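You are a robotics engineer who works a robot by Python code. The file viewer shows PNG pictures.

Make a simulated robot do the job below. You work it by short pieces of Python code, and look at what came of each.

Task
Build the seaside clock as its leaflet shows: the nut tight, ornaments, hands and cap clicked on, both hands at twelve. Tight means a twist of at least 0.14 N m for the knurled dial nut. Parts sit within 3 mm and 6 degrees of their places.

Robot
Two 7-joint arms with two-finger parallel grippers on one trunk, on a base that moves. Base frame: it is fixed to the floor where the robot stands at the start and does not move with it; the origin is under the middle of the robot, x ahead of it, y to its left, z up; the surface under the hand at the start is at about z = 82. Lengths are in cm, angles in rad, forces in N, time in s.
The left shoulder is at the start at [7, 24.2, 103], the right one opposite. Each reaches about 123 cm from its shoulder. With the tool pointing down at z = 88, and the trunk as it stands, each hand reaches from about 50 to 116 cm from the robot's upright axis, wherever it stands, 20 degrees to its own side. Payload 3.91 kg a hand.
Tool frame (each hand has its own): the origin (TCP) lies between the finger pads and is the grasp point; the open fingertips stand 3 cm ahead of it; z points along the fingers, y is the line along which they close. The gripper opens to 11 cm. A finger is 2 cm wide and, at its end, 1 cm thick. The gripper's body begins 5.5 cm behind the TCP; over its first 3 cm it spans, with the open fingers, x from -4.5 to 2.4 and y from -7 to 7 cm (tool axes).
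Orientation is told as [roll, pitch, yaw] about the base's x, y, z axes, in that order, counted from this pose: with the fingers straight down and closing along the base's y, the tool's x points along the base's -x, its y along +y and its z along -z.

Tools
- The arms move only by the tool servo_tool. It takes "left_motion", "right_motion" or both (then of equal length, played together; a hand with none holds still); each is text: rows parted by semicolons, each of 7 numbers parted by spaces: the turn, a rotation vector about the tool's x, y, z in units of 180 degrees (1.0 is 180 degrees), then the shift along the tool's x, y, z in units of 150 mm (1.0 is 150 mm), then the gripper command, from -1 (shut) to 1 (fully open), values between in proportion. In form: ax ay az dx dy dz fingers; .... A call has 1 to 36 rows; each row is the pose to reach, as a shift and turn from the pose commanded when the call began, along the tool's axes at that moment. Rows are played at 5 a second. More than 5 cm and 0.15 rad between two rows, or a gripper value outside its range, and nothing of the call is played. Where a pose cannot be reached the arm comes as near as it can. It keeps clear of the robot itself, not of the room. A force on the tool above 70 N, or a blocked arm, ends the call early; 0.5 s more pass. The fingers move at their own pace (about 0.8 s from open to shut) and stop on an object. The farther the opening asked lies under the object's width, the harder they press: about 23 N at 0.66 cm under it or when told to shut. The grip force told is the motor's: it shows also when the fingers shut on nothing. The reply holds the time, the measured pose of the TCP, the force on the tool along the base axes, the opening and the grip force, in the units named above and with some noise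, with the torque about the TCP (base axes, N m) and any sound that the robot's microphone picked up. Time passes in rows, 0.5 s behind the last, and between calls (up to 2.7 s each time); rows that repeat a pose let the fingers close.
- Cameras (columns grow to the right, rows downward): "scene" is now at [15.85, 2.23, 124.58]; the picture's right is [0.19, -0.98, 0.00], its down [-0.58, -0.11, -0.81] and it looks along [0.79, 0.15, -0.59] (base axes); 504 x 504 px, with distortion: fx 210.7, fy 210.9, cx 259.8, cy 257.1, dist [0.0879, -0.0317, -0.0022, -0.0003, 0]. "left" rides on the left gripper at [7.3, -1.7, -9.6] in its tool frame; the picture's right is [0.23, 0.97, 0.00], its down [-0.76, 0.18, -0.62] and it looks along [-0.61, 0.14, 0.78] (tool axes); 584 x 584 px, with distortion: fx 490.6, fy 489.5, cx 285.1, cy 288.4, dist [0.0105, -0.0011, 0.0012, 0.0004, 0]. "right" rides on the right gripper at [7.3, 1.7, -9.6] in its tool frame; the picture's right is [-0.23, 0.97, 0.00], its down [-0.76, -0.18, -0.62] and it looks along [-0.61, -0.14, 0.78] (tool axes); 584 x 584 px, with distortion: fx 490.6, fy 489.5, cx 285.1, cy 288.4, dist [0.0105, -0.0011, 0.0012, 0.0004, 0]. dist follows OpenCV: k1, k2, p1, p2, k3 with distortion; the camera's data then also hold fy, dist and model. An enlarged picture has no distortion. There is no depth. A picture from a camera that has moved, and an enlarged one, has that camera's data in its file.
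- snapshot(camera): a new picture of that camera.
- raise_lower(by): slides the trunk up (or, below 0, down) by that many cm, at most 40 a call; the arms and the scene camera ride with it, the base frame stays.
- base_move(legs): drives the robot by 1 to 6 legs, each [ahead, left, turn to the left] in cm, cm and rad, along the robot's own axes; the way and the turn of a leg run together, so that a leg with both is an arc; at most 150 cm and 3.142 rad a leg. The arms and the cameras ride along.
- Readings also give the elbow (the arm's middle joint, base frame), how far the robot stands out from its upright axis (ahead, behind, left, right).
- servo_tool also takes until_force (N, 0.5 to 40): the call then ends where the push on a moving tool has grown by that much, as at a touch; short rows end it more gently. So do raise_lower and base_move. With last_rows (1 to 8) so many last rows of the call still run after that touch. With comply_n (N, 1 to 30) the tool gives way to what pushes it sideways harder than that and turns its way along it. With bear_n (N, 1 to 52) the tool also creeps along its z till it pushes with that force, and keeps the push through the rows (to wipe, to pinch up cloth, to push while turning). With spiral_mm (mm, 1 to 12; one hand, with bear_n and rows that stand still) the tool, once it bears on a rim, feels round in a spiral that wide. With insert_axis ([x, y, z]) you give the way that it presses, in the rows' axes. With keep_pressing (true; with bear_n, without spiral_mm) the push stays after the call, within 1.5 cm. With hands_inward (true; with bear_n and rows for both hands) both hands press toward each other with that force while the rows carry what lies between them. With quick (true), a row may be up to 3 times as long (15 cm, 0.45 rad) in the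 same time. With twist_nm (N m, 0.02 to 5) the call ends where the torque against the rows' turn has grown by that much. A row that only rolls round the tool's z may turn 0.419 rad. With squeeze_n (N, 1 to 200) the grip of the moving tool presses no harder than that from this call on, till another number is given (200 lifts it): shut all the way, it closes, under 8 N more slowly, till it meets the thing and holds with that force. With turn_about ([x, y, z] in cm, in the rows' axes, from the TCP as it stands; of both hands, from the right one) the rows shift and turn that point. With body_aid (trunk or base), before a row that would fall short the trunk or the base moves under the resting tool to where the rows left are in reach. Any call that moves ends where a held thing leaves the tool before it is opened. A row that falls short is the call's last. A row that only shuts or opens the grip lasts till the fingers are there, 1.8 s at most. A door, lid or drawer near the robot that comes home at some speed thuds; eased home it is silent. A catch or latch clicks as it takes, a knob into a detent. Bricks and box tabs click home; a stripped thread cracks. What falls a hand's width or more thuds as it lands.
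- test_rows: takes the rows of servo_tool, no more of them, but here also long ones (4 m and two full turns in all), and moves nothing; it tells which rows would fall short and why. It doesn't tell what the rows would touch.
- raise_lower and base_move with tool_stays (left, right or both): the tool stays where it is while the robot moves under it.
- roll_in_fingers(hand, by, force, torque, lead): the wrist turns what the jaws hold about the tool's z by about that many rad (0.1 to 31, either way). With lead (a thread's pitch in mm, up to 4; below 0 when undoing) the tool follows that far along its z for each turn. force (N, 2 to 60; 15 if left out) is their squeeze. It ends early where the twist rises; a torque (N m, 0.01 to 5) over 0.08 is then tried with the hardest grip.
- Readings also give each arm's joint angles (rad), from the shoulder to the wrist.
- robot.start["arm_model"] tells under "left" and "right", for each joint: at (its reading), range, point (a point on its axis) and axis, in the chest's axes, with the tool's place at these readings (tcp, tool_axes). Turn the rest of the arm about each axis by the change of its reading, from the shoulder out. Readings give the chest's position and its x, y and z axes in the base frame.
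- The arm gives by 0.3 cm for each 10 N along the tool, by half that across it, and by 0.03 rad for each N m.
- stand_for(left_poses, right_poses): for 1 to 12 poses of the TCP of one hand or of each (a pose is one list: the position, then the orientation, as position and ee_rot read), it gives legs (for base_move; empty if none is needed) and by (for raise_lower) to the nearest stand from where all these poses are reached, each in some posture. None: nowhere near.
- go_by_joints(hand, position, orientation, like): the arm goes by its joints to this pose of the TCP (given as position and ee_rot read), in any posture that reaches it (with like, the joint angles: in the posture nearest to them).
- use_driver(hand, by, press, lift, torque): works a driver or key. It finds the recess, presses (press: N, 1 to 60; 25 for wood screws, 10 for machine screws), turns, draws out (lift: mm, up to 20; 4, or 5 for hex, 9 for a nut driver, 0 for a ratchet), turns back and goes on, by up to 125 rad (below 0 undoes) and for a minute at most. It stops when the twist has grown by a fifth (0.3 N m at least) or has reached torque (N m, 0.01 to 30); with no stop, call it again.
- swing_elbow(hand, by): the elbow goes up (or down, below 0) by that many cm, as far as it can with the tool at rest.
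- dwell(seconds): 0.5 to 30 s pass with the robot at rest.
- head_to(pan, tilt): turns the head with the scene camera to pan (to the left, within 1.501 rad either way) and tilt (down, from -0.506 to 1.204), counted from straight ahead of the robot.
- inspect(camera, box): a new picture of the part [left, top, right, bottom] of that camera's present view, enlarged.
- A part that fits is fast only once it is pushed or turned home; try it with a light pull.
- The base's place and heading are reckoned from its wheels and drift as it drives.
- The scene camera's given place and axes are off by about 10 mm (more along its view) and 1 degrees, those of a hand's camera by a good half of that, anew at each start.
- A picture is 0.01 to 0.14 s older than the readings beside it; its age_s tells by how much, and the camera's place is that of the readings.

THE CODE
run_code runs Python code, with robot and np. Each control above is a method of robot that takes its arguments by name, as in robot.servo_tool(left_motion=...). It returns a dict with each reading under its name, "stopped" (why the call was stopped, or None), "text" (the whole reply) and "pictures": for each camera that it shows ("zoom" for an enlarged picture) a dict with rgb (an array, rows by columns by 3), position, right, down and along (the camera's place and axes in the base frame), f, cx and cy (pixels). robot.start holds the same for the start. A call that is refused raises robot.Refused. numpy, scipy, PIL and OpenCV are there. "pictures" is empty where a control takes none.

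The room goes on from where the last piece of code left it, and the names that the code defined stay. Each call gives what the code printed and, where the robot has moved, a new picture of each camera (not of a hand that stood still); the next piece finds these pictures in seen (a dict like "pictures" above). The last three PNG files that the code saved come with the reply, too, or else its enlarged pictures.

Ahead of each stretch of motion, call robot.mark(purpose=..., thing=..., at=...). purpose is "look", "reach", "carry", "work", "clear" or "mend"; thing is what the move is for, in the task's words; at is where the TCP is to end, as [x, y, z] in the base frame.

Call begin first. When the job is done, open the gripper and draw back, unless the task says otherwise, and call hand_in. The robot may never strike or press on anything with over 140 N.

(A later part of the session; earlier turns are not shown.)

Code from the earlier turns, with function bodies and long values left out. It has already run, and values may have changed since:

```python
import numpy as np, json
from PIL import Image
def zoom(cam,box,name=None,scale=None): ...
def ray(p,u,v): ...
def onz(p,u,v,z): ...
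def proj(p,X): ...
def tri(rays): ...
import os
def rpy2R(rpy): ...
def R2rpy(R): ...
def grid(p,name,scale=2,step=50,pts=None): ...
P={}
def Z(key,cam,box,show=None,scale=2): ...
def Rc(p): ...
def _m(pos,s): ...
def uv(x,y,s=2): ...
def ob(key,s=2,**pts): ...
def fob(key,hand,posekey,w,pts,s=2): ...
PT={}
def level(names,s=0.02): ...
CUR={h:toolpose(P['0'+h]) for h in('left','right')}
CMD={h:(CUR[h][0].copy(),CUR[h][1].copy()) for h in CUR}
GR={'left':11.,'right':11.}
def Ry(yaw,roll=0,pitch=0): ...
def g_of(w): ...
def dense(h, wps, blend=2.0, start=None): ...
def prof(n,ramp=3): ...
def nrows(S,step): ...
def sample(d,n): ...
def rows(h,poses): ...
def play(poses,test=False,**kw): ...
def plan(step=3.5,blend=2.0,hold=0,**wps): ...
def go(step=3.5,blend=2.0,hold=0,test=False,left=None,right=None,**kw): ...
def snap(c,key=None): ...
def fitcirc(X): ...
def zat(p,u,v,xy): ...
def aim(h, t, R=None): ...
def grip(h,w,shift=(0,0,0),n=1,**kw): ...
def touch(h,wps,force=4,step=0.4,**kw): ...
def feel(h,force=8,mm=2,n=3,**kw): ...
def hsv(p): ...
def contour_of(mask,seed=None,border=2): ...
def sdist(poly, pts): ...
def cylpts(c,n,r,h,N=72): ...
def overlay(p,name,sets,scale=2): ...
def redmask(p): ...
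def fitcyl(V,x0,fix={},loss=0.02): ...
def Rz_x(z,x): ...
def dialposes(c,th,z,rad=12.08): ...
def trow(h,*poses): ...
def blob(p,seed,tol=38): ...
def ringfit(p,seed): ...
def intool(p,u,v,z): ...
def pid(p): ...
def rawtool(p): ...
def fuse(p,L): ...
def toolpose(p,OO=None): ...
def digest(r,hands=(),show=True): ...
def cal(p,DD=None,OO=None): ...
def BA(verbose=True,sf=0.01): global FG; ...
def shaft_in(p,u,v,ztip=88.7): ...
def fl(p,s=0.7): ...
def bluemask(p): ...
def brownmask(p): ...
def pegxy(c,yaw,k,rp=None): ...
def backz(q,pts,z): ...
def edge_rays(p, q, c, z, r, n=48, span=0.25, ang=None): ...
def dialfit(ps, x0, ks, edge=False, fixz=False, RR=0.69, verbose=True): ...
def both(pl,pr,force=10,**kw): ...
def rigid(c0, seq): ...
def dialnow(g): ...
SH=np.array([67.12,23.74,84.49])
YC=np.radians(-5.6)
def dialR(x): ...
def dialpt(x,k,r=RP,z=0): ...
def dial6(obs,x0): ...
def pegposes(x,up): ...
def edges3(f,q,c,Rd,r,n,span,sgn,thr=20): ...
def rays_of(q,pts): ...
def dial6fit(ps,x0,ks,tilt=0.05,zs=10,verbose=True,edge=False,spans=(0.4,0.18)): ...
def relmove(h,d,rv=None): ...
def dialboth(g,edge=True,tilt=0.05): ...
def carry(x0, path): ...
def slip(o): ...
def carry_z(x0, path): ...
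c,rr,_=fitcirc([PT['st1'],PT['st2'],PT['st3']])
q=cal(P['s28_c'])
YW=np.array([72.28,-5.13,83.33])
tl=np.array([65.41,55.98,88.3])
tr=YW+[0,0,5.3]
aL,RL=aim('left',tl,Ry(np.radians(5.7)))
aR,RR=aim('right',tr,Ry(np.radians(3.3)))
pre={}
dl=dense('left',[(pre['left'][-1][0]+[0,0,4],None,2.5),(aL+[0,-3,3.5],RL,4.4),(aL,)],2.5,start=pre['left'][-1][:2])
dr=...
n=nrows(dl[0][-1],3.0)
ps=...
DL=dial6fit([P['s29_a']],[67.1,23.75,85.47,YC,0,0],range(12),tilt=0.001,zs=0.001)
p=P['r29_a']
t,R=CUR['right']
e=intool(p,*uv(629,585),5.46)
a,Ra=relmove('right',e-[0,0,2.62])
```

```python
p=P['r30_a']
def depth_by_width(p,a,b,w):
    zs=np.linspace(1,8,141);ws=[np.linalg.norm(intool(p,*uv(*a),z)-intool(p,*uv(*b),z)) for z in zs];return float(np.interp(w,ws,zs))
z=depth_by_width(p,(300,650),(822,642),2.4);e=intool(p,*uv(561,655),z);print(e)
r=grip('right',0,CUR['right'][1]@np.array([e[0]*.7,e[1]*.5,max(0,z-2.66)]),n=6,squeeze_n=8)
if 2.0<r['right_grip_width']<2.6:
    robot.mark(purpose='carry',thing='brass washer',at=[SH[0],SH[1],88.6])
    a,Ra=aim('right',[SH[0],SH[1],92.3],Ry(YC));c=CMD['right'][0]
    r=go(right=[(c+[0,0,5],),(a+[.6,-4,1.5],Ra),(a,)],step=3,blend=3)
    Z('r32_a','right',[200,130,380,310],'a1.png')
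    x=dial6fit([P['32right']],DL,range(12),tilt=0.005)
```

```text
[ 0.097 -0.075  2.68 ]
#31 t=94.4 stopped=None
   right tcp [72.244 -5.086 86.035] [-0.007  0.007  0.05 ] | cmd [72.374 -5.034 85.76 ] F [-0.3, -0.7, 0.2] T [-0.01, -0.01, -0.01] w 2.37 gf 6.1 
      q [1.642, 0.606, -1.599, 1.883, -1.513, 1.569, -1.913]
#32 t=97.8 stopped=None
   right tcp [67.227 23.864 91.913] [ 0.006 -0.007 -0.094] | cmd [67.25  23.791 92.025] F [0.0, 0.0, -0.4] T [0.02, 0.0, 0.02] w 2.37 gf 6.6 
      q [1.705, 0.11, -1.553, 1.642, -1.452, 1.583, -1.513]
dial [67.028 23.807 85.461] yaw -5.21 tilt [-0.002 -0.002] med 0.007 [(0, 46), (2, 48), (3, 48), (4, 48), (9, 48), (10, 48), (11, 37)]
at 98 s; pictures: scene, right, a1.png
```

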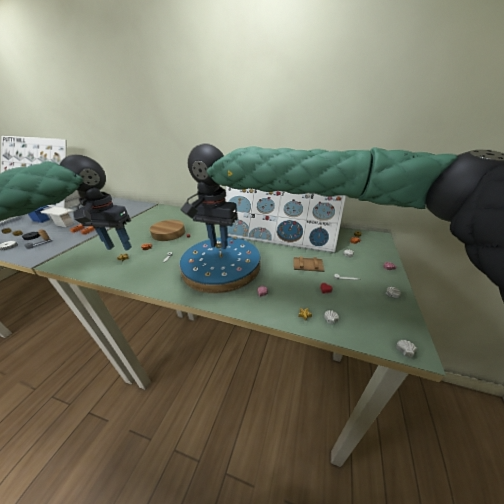

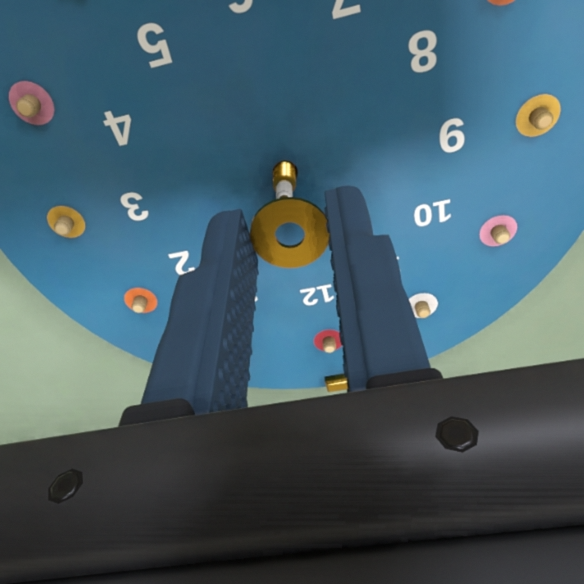

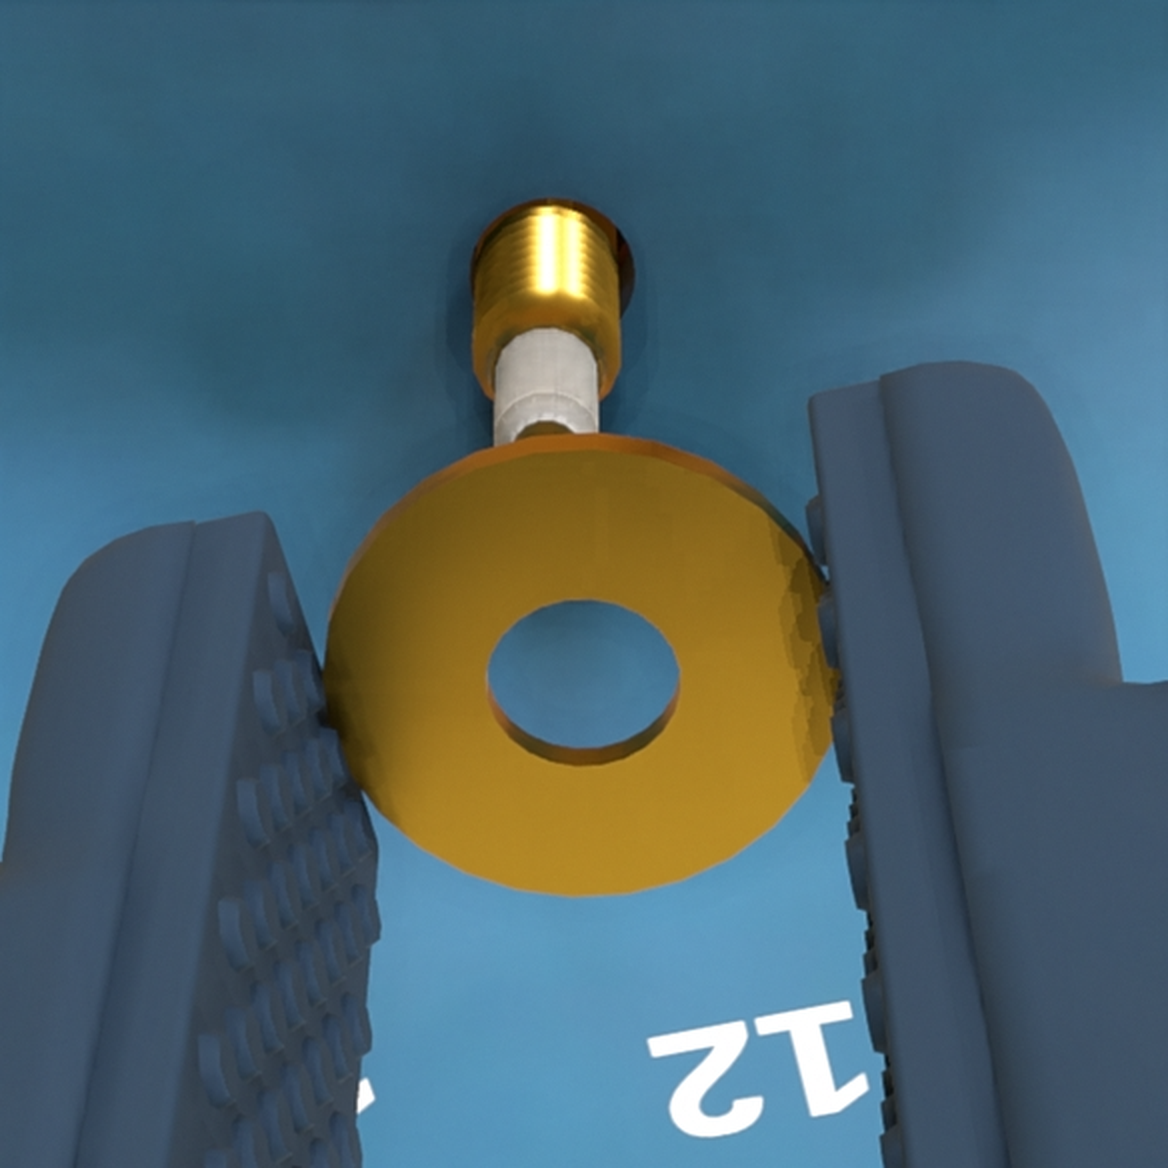

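```python
t,R=CUR['right'];w=intool(P['r32_a'],*uv(584,682),2.68);W=t+R@w;sh=x[:3]+[0.01,-0.04,0];print(w,W,sh)
c,Rm=CMD['right'];_,Ra=aim('right',c,Ry(YC));d=np.r_[(sh-W)[:2],0]
r=touch('right',[(c+d+[0,0,-0.15],),(c+d+[0,0,-2.45],)],force=2,step=0.5)
Z('r33_a','right',[200,130,380,310],'a1.png')
x=dial6fit([P['33right']],DL,range(12),tilt=0.005)
t,R=CUR['right'];print('shaft in tool',R.T@(x[:3]+[0.01,-0.04,0]-t),'washer',w)
```

```text
[-0.069 -0.005  2.68 ] [67.314 23.867 89.233] [67.038 23.767 85.461]
#33 t=99.6 stopped=None
   right tcp [66.948 23.699 89.35 ] [ 0.006 -0.007 -0.095] | cmd [66.974 23.691 89.575] F [-0.7, -0.4, 0.4] T [-0.04, -0.03, 0.0] w 2.37 gf 6.2 
      q [1.682, 0.115, -1.571, 1.662, -1.477, 1.562, -1.501]
dial [67.167 23.807 85.331] yaw -5.24 tilt [-0.002 -0.001] med 0.0063 [(0, 26), (2, 47), (3, 48), (4, 28), (5, 17), (8, 23), (9, 26), (10, 48), (11, 47)]
shaft in tool [-0.193  0.065  4.021] washer [-0.069 -0.005  2.68 ]
at 100 s; pictures: scene, right, a1.png
```

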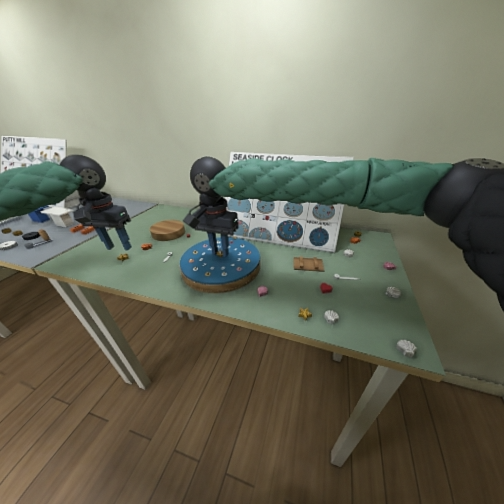

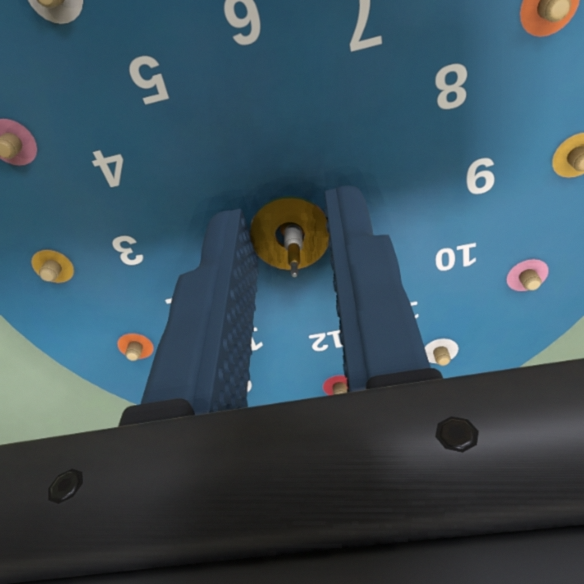

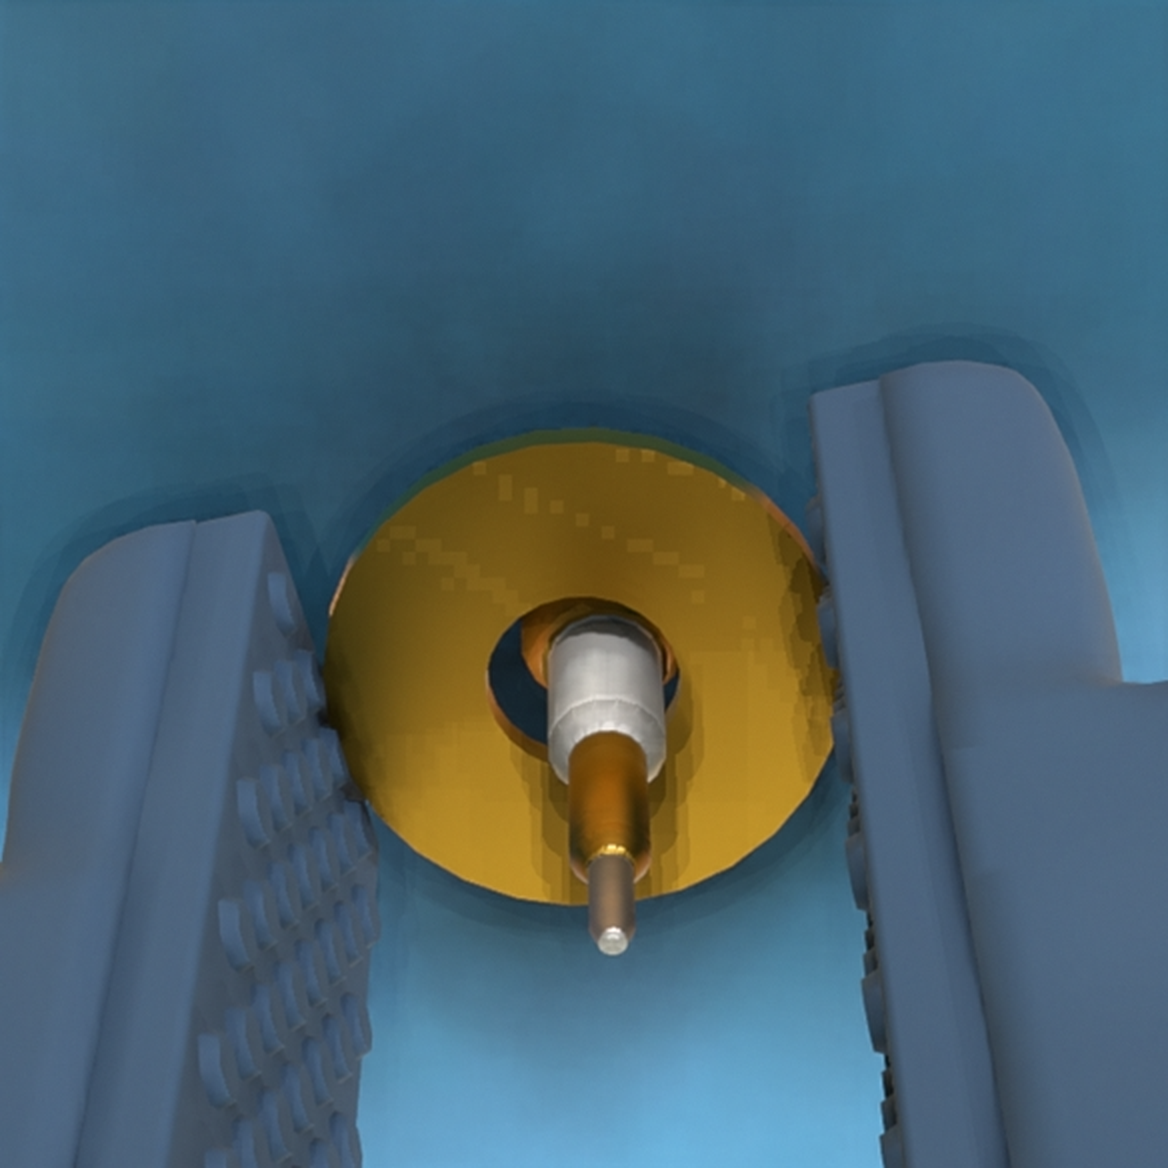

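```python
a,Ra=relmove('right',[-0.11,0.065,0])
r=touch('right',[(a+[0,0,-.02],),(a+[0,0,-0.85],)],force=2,step=0.2)
Z('r34_a','right',[200,130,380,310],'a1.png')
x=dial6fit([P['34right']],DL,range(12),tilt=0.005)
t,R=CUR['right'];print('shaft in tool',R.T@(x[:3]+[0.01,-0.04,0]-t))
```

```text
#34 t=101.5 stopped=None
   right tcp [67.016 23.868 88.698] [ 0.008 -0.007 -0.094] | cmd [67.089 23.746 88.726] F [-0.2, 0.0, 0.3] T [0.0, 0.01, 0.0] w 2.37 gf 6.6 
      q [1.674, 0.112, -1.578, 1.656, -1.485, 1.555, -1.503]
dial [67.116 23.784 85.483] yaw -5.21 tilt [-0.    -0.002] med 0.0061 [(0, 17), (2, 45), (3, 48), (5, 17), (8, 21), (9, 23), (10, 48), (11, 30)]
shaft in tool [-0.098 -0.137  3.214]
at 102 s; pictures: scene, right, a1.png
```

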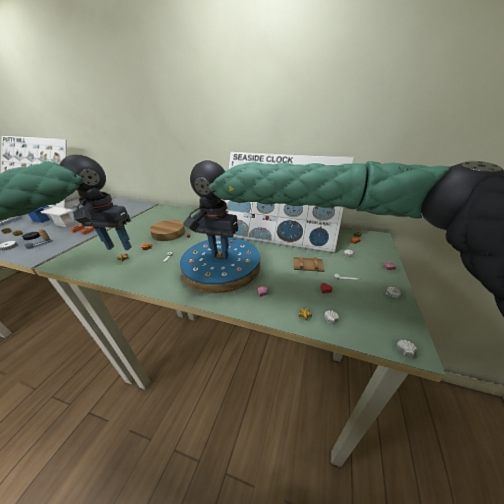

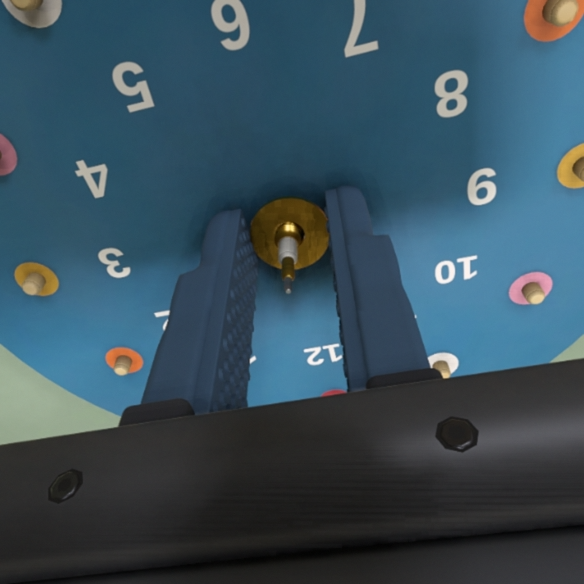

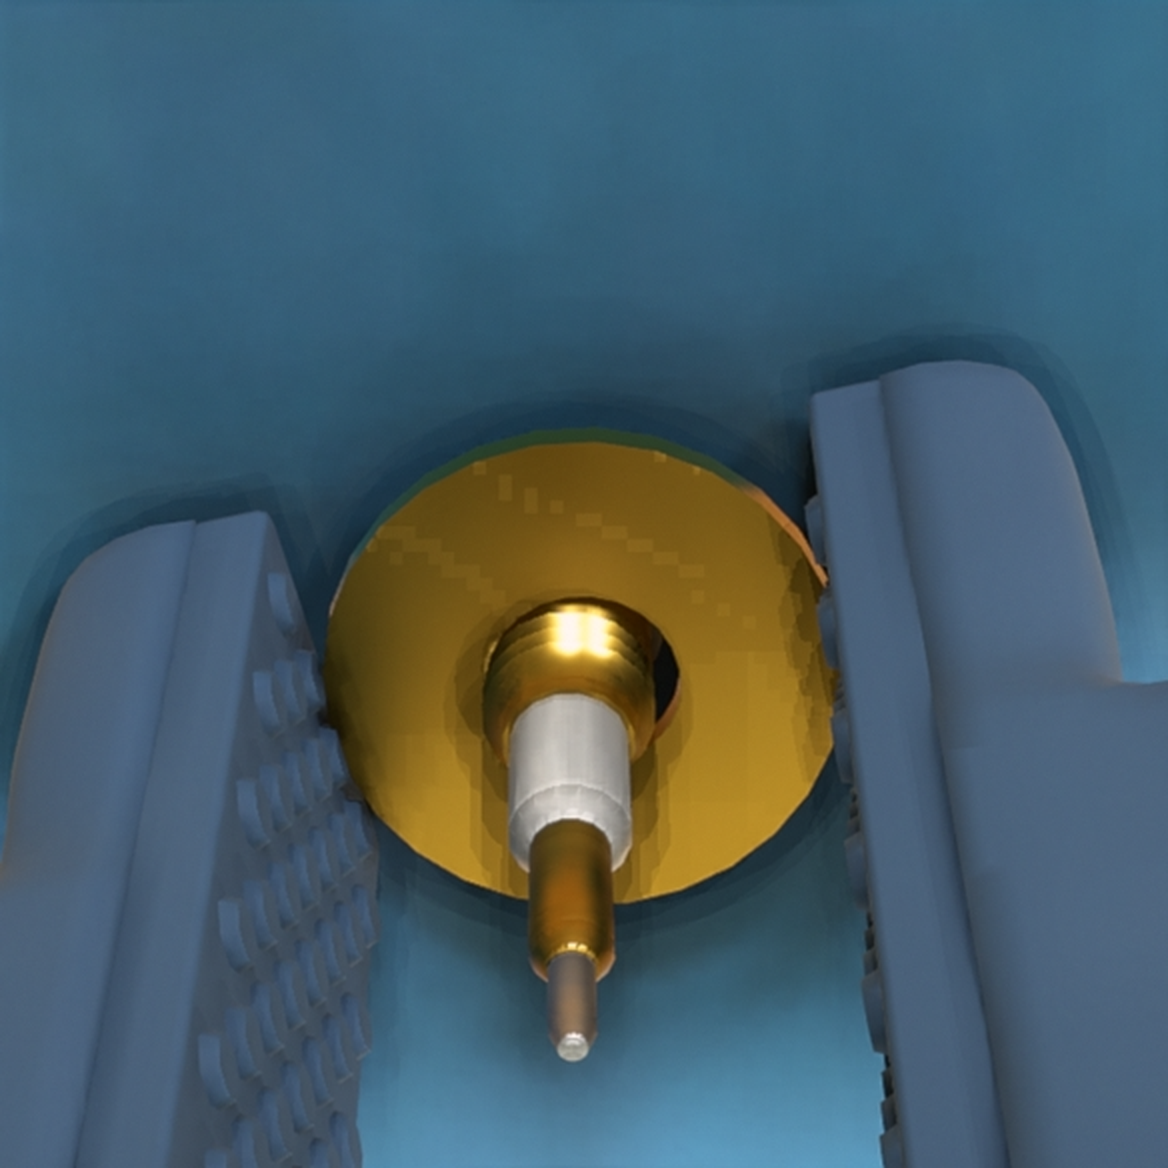

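```python
Z('s34_w','scene',[384,320,504,440],'a1.png');Z('s34_n','scene',[325,205,405,285],'a2.png')
Image.fromarray(P['19right']['rgb']).resize((1168,1168)).save('a3.png')
```

```text
at 102 s; pictures: a1.png, a2.png, a3.png
```

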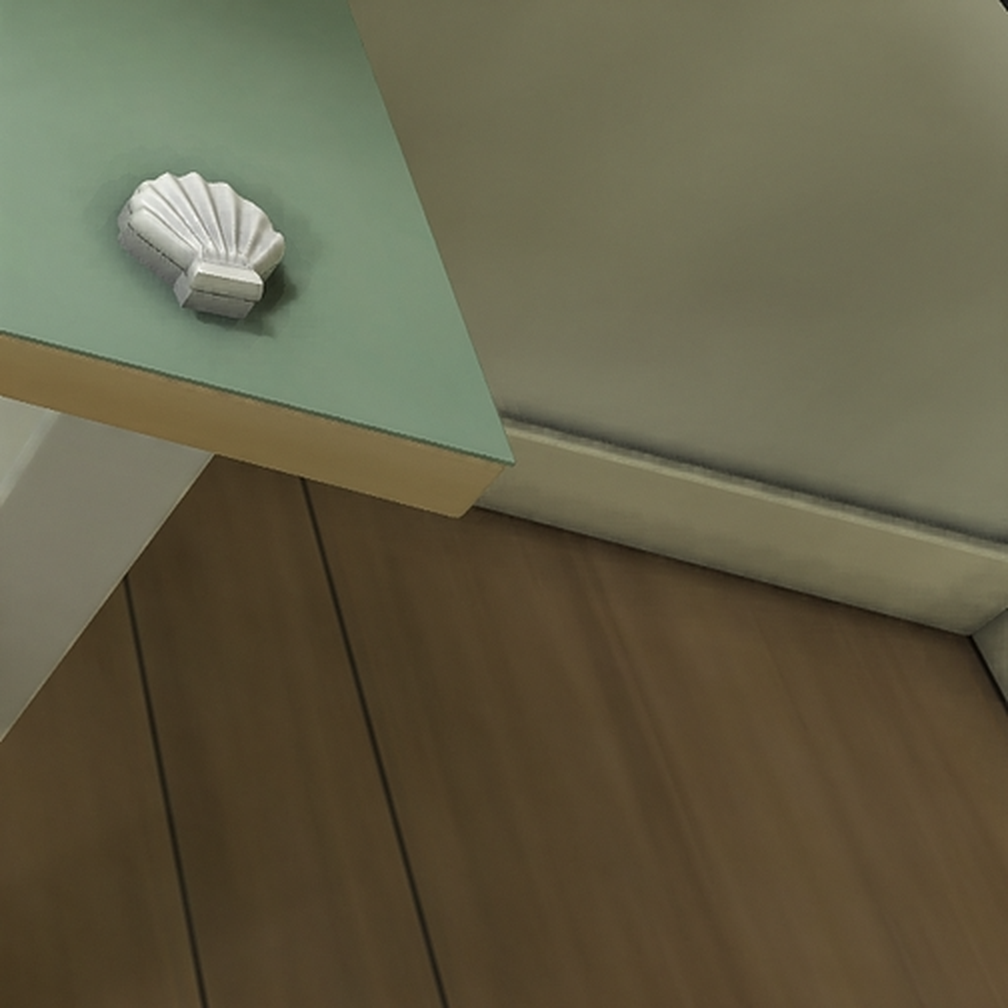

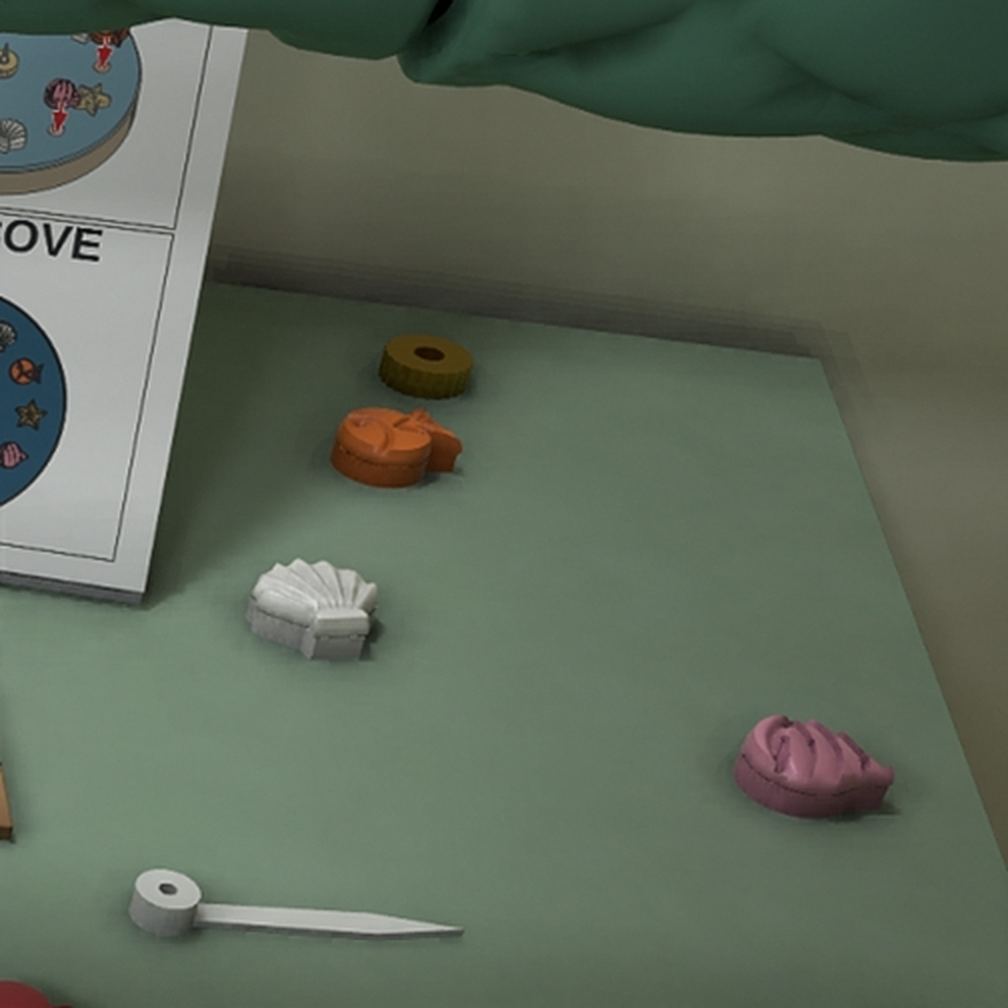

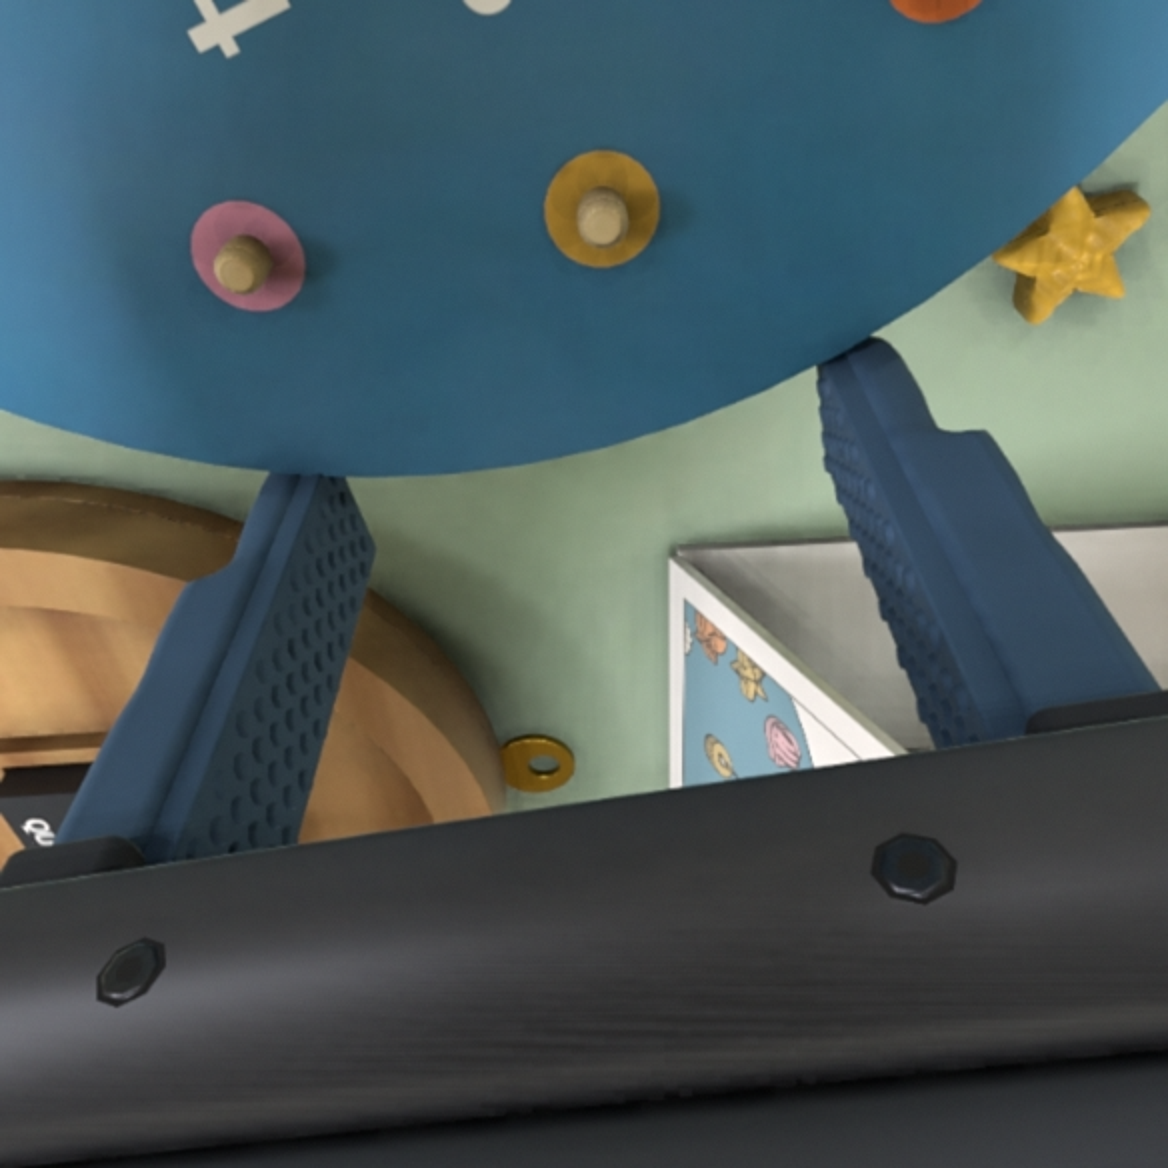

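```python
q=cal(P['s34_w']);A=onz(q,*uv(480,507),0);B=onz(q,*uv(970,634),0);print('skirting foot',A,B,np.degrees(np.arctan2(*(A-B)[:2][::-1]))-90)
print('table corner',onz(q,*uv(515,463),82))
q=cal(P['s34_n']);print('far edge',onz(q,*uv(820,357),82),onz(q,*uv(212,281),82))
print('leaflet right edge',PT['lfc'],PT['lfi'],PT['lfj'])
e=(PT['lfj']-PT['lfi']);e/=e[2];print([PT['lfc']+e*k for k in(10,20,26)])
print('nut dia',np.linalg.norm(onz(q,*uv(381,351),82.82)-onz(q,*uv(475,356),82.82)),'hole',np.linalg.norm(onz(q,*uv(414,353),82.82)-onz(q,*uv(446,355),82.82)),onz(q,*uv(430,354),82.82),'fish2',onz(q,*uv(383,432),83.2))
q=cal(P['0scene']);print('wall?',[onz(q,u,v,0) for u,v in[(345,361),(380,365),(190,320)]])
Z('s34_x','scene',[60,260,400,504],'a1.png')
```

```text
skirting foot [ 92.477 -80.97    0.   ] [  89.506 -106.372    0.   ] -6.670567876038376
table corner [ 43.151 -26.201  82.   ]
far edge [ 97.797 -33.046  82.   ] [ 99.973 -15.447  82.   ]
leaflet right edge [ 80.193 -11.28   82.432] [ 80.637 -10.44   83.074] [ 84.889 -10.953  90.565]
[array([ 85.871, -11.965,  92.432]), array([ 91.548, -12.65 , 102.432]), array([ 94.954, -13.061, 108.432])]
nut dia 2.7136848557833257 hole 0.9191547844094758 [ 94.41  -20.926  82.82 ] fish2 [ 88.624 -18.536  83.2  ]
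wall? [array([ 93.741, -33.115,   0.   ]), array([ 95.24 , -51.987,   0.   ]), array([104.954,  69.59 ,   0.   ])]
at 102 s; pictures: a1.png
```

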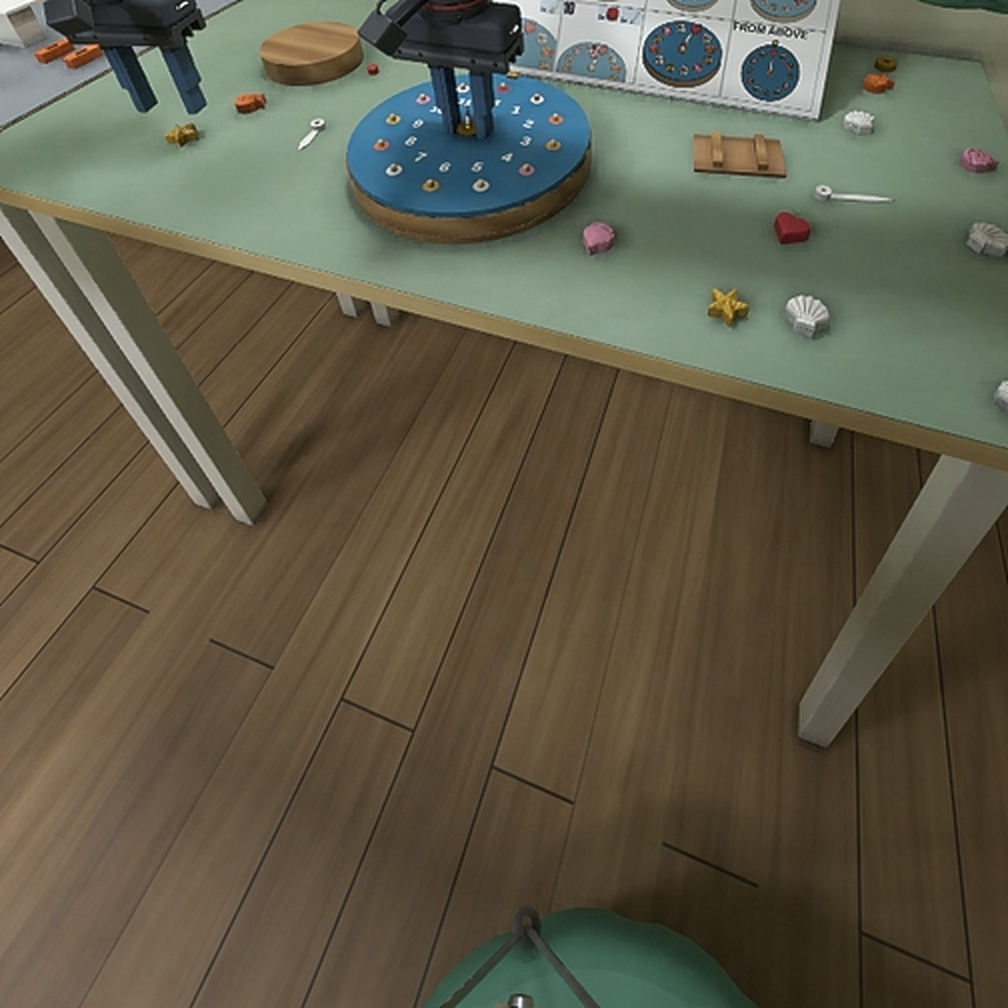

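```python
def Rlean(yaw,lean):
    c,s=np.cos(yaw),np.sin(yaw);return Rz_x([c*np.sin(lean),s*np.sin(lean),-np.cos(lean)],[-c,-s,0])
RN=Rlean(np.radians(25),np.radians(15));NUT=np.array([94.43,-20.91,82.5])
gN=NUT-RN@np.array([0.3,0,2.77]);hov=gN+[0,0,3.0];print(gN)
def leave(h,w,wps,step=3.5,blend=3,nopen=3):
    t,R=CMD[h];GR[h]=w
    d=dense(h,wps,blend);return [(t,R,w)]*nopen+sample(d,nrows(d[0][-1],step))
a,Ra=aim('right',hov,RN);c=CMD['right'][0]
ps=leave('right',3.4,[(c+[0,0,6],),([76,-21.5,95],Ra,4.0),(a+[-2,-1,2.5],),(a,)],step=4.2,blend=4);print(len(ps))
play(dict(right=ps),test=True)
robot.mark(purpose='reach',thing='dial nut',at=gN.tolist())
r=play(dict(right=ps))
Z('r35_a','right',[200,100,380,280],'a1.png');Z('s35_a','scene',[200,235,242,277],'a2.png');Z('s35_b','scene',[310,150,420,260],'a3.png')
```

```text
[ 94.043 -21.091  85.253]
23
every row is in reach
#35 t=107.0 stopped=None
   right tcp [ 94.133 -20.969  88.551] [ 0.001 -0.255  0.437] | cmd [ 94.116 -21.213  88.281] F [-0.3, 0.1, -0.2] T [0.01, 0.02, -0.03] w 4.09 gf 0.2 
      q [1.613, 0.693, -1.534, 1.477, -1.635, 1.389, -2.787]
at 107 s; pictures: scene, right, a1.png, a2.png, a3.png
```

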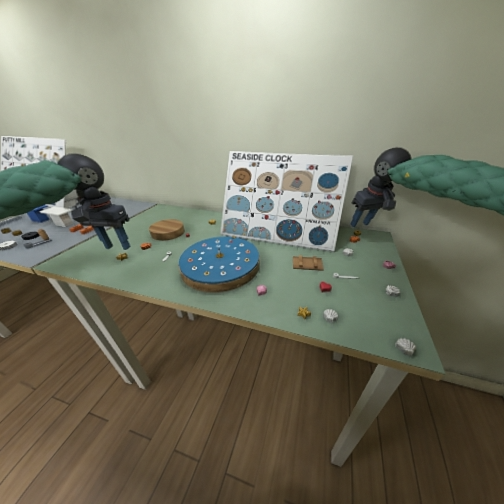

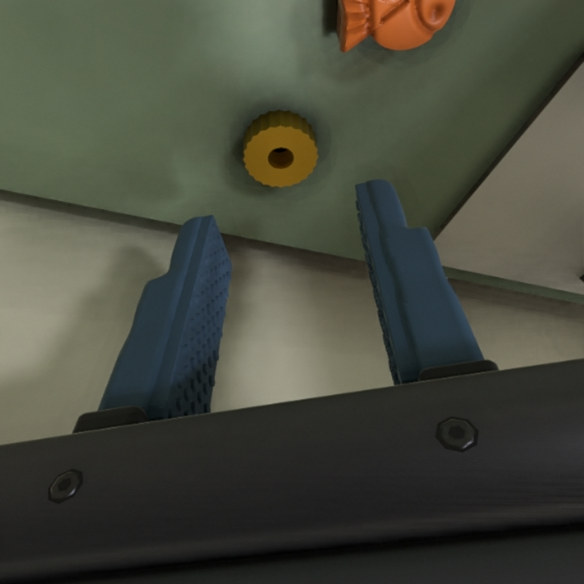

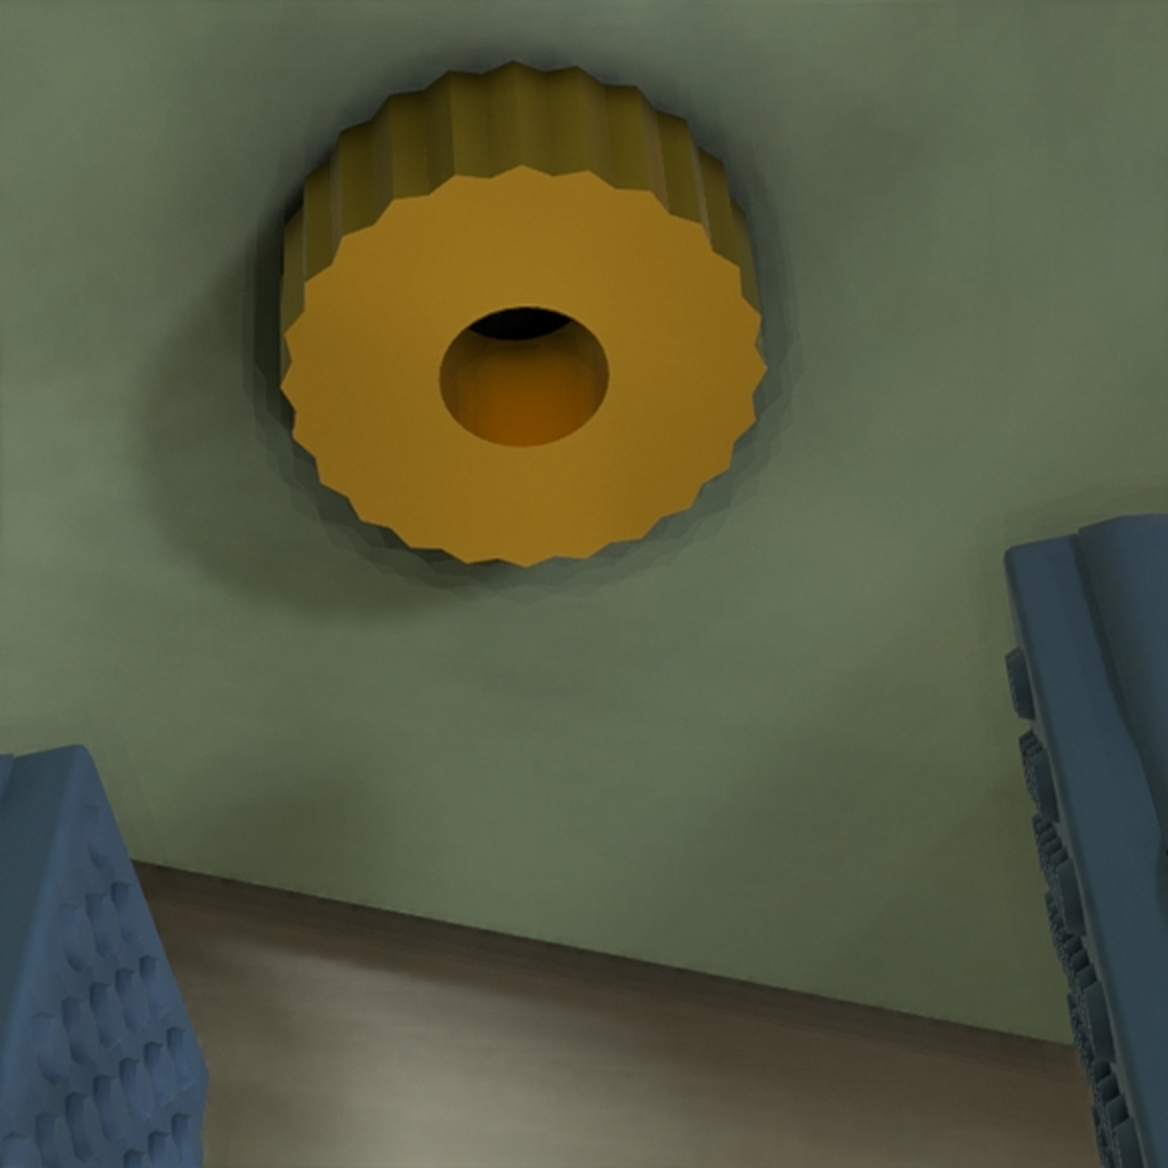

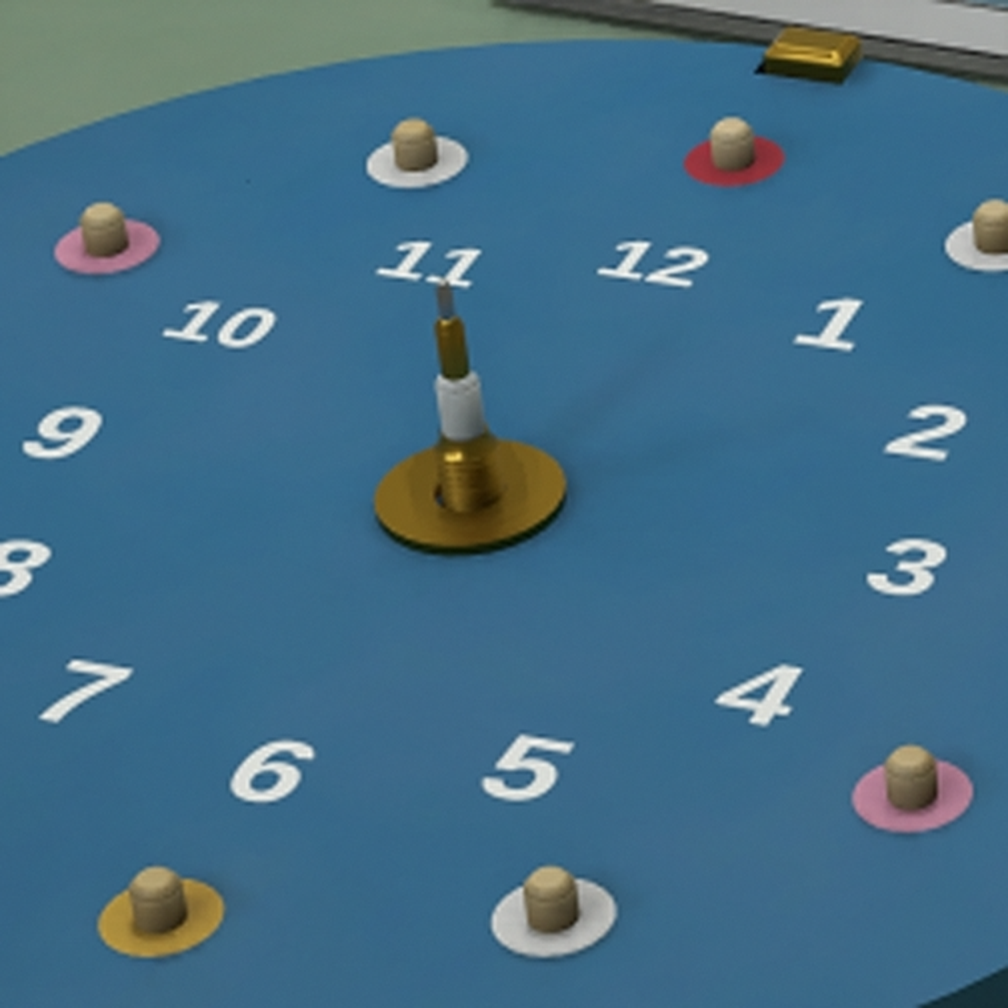

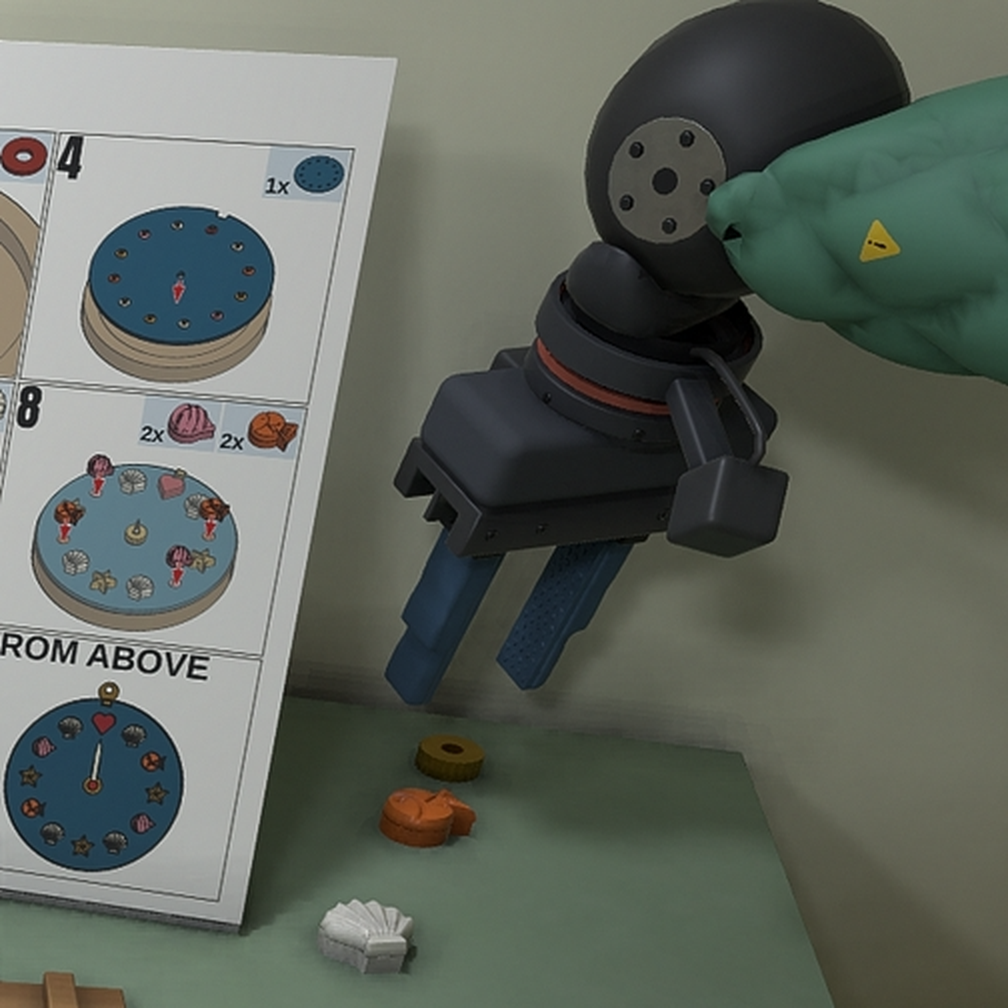

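```python
q=cal(P['r35_a'])
X,res=tri([ray(q,*uv(524,376)),ray(cal(P['s35_b']),*uv(452,748)),ray(cal(P['r_a']),*uv(761,895)),ray(cal(P['s34_n']),*uv(430,354))]);print(X,res)
zt=82.8;N=onz(q,*uv(524,376),zt);f=onz(q,*uv(522,165),zt)
print(N,'dia',np.linalg.norm(onz(q,*uv(280,387),zt)-onz(q,*uv(768,369),zt)),'hole',np.linalg.norm(onz(q,*uv(440,378),zt)-onz(q,*uv(609,374),zt)),'bottom z',zat(q,*uv(514,62),f))
NUT=np.r_[N[:2],82.5];gN=NUT-RN@np.array([0.3,0,2.75])
a,Ra=aim('right',gN,RN)
r=touch('right',[(a+[0,0,1.5],Ra,3.7),(a,)],force=3,step=0.6)
Z('r36_a','right',[200,130,380,310],'a1.png')
```

```text
[ 94.417 -20.892  82.846] [0.024, 0.01, 0.027, 0.041]
[ 94.442 -20.862  82.8  ] dia 2.51376464286485 hole 0.8699849535458836 bottom z 81.9244611095346
#36 t=109.1 stopped=None
   right tcp [ 93.927 -21.217  85.272] [-0.002 -0.26   0.438] | cmd [ 94.042 -21.284  84.964] F [0.1, 0.3, -0.6] T [0.01, -0.02, -0.03] w 3.71 gf 0.0 
      q [1.593, 0.702, -1.571, 1.491, -1.653, 1.337, -2.78]
at 109 s; pictures: scene, right, a1.png
```

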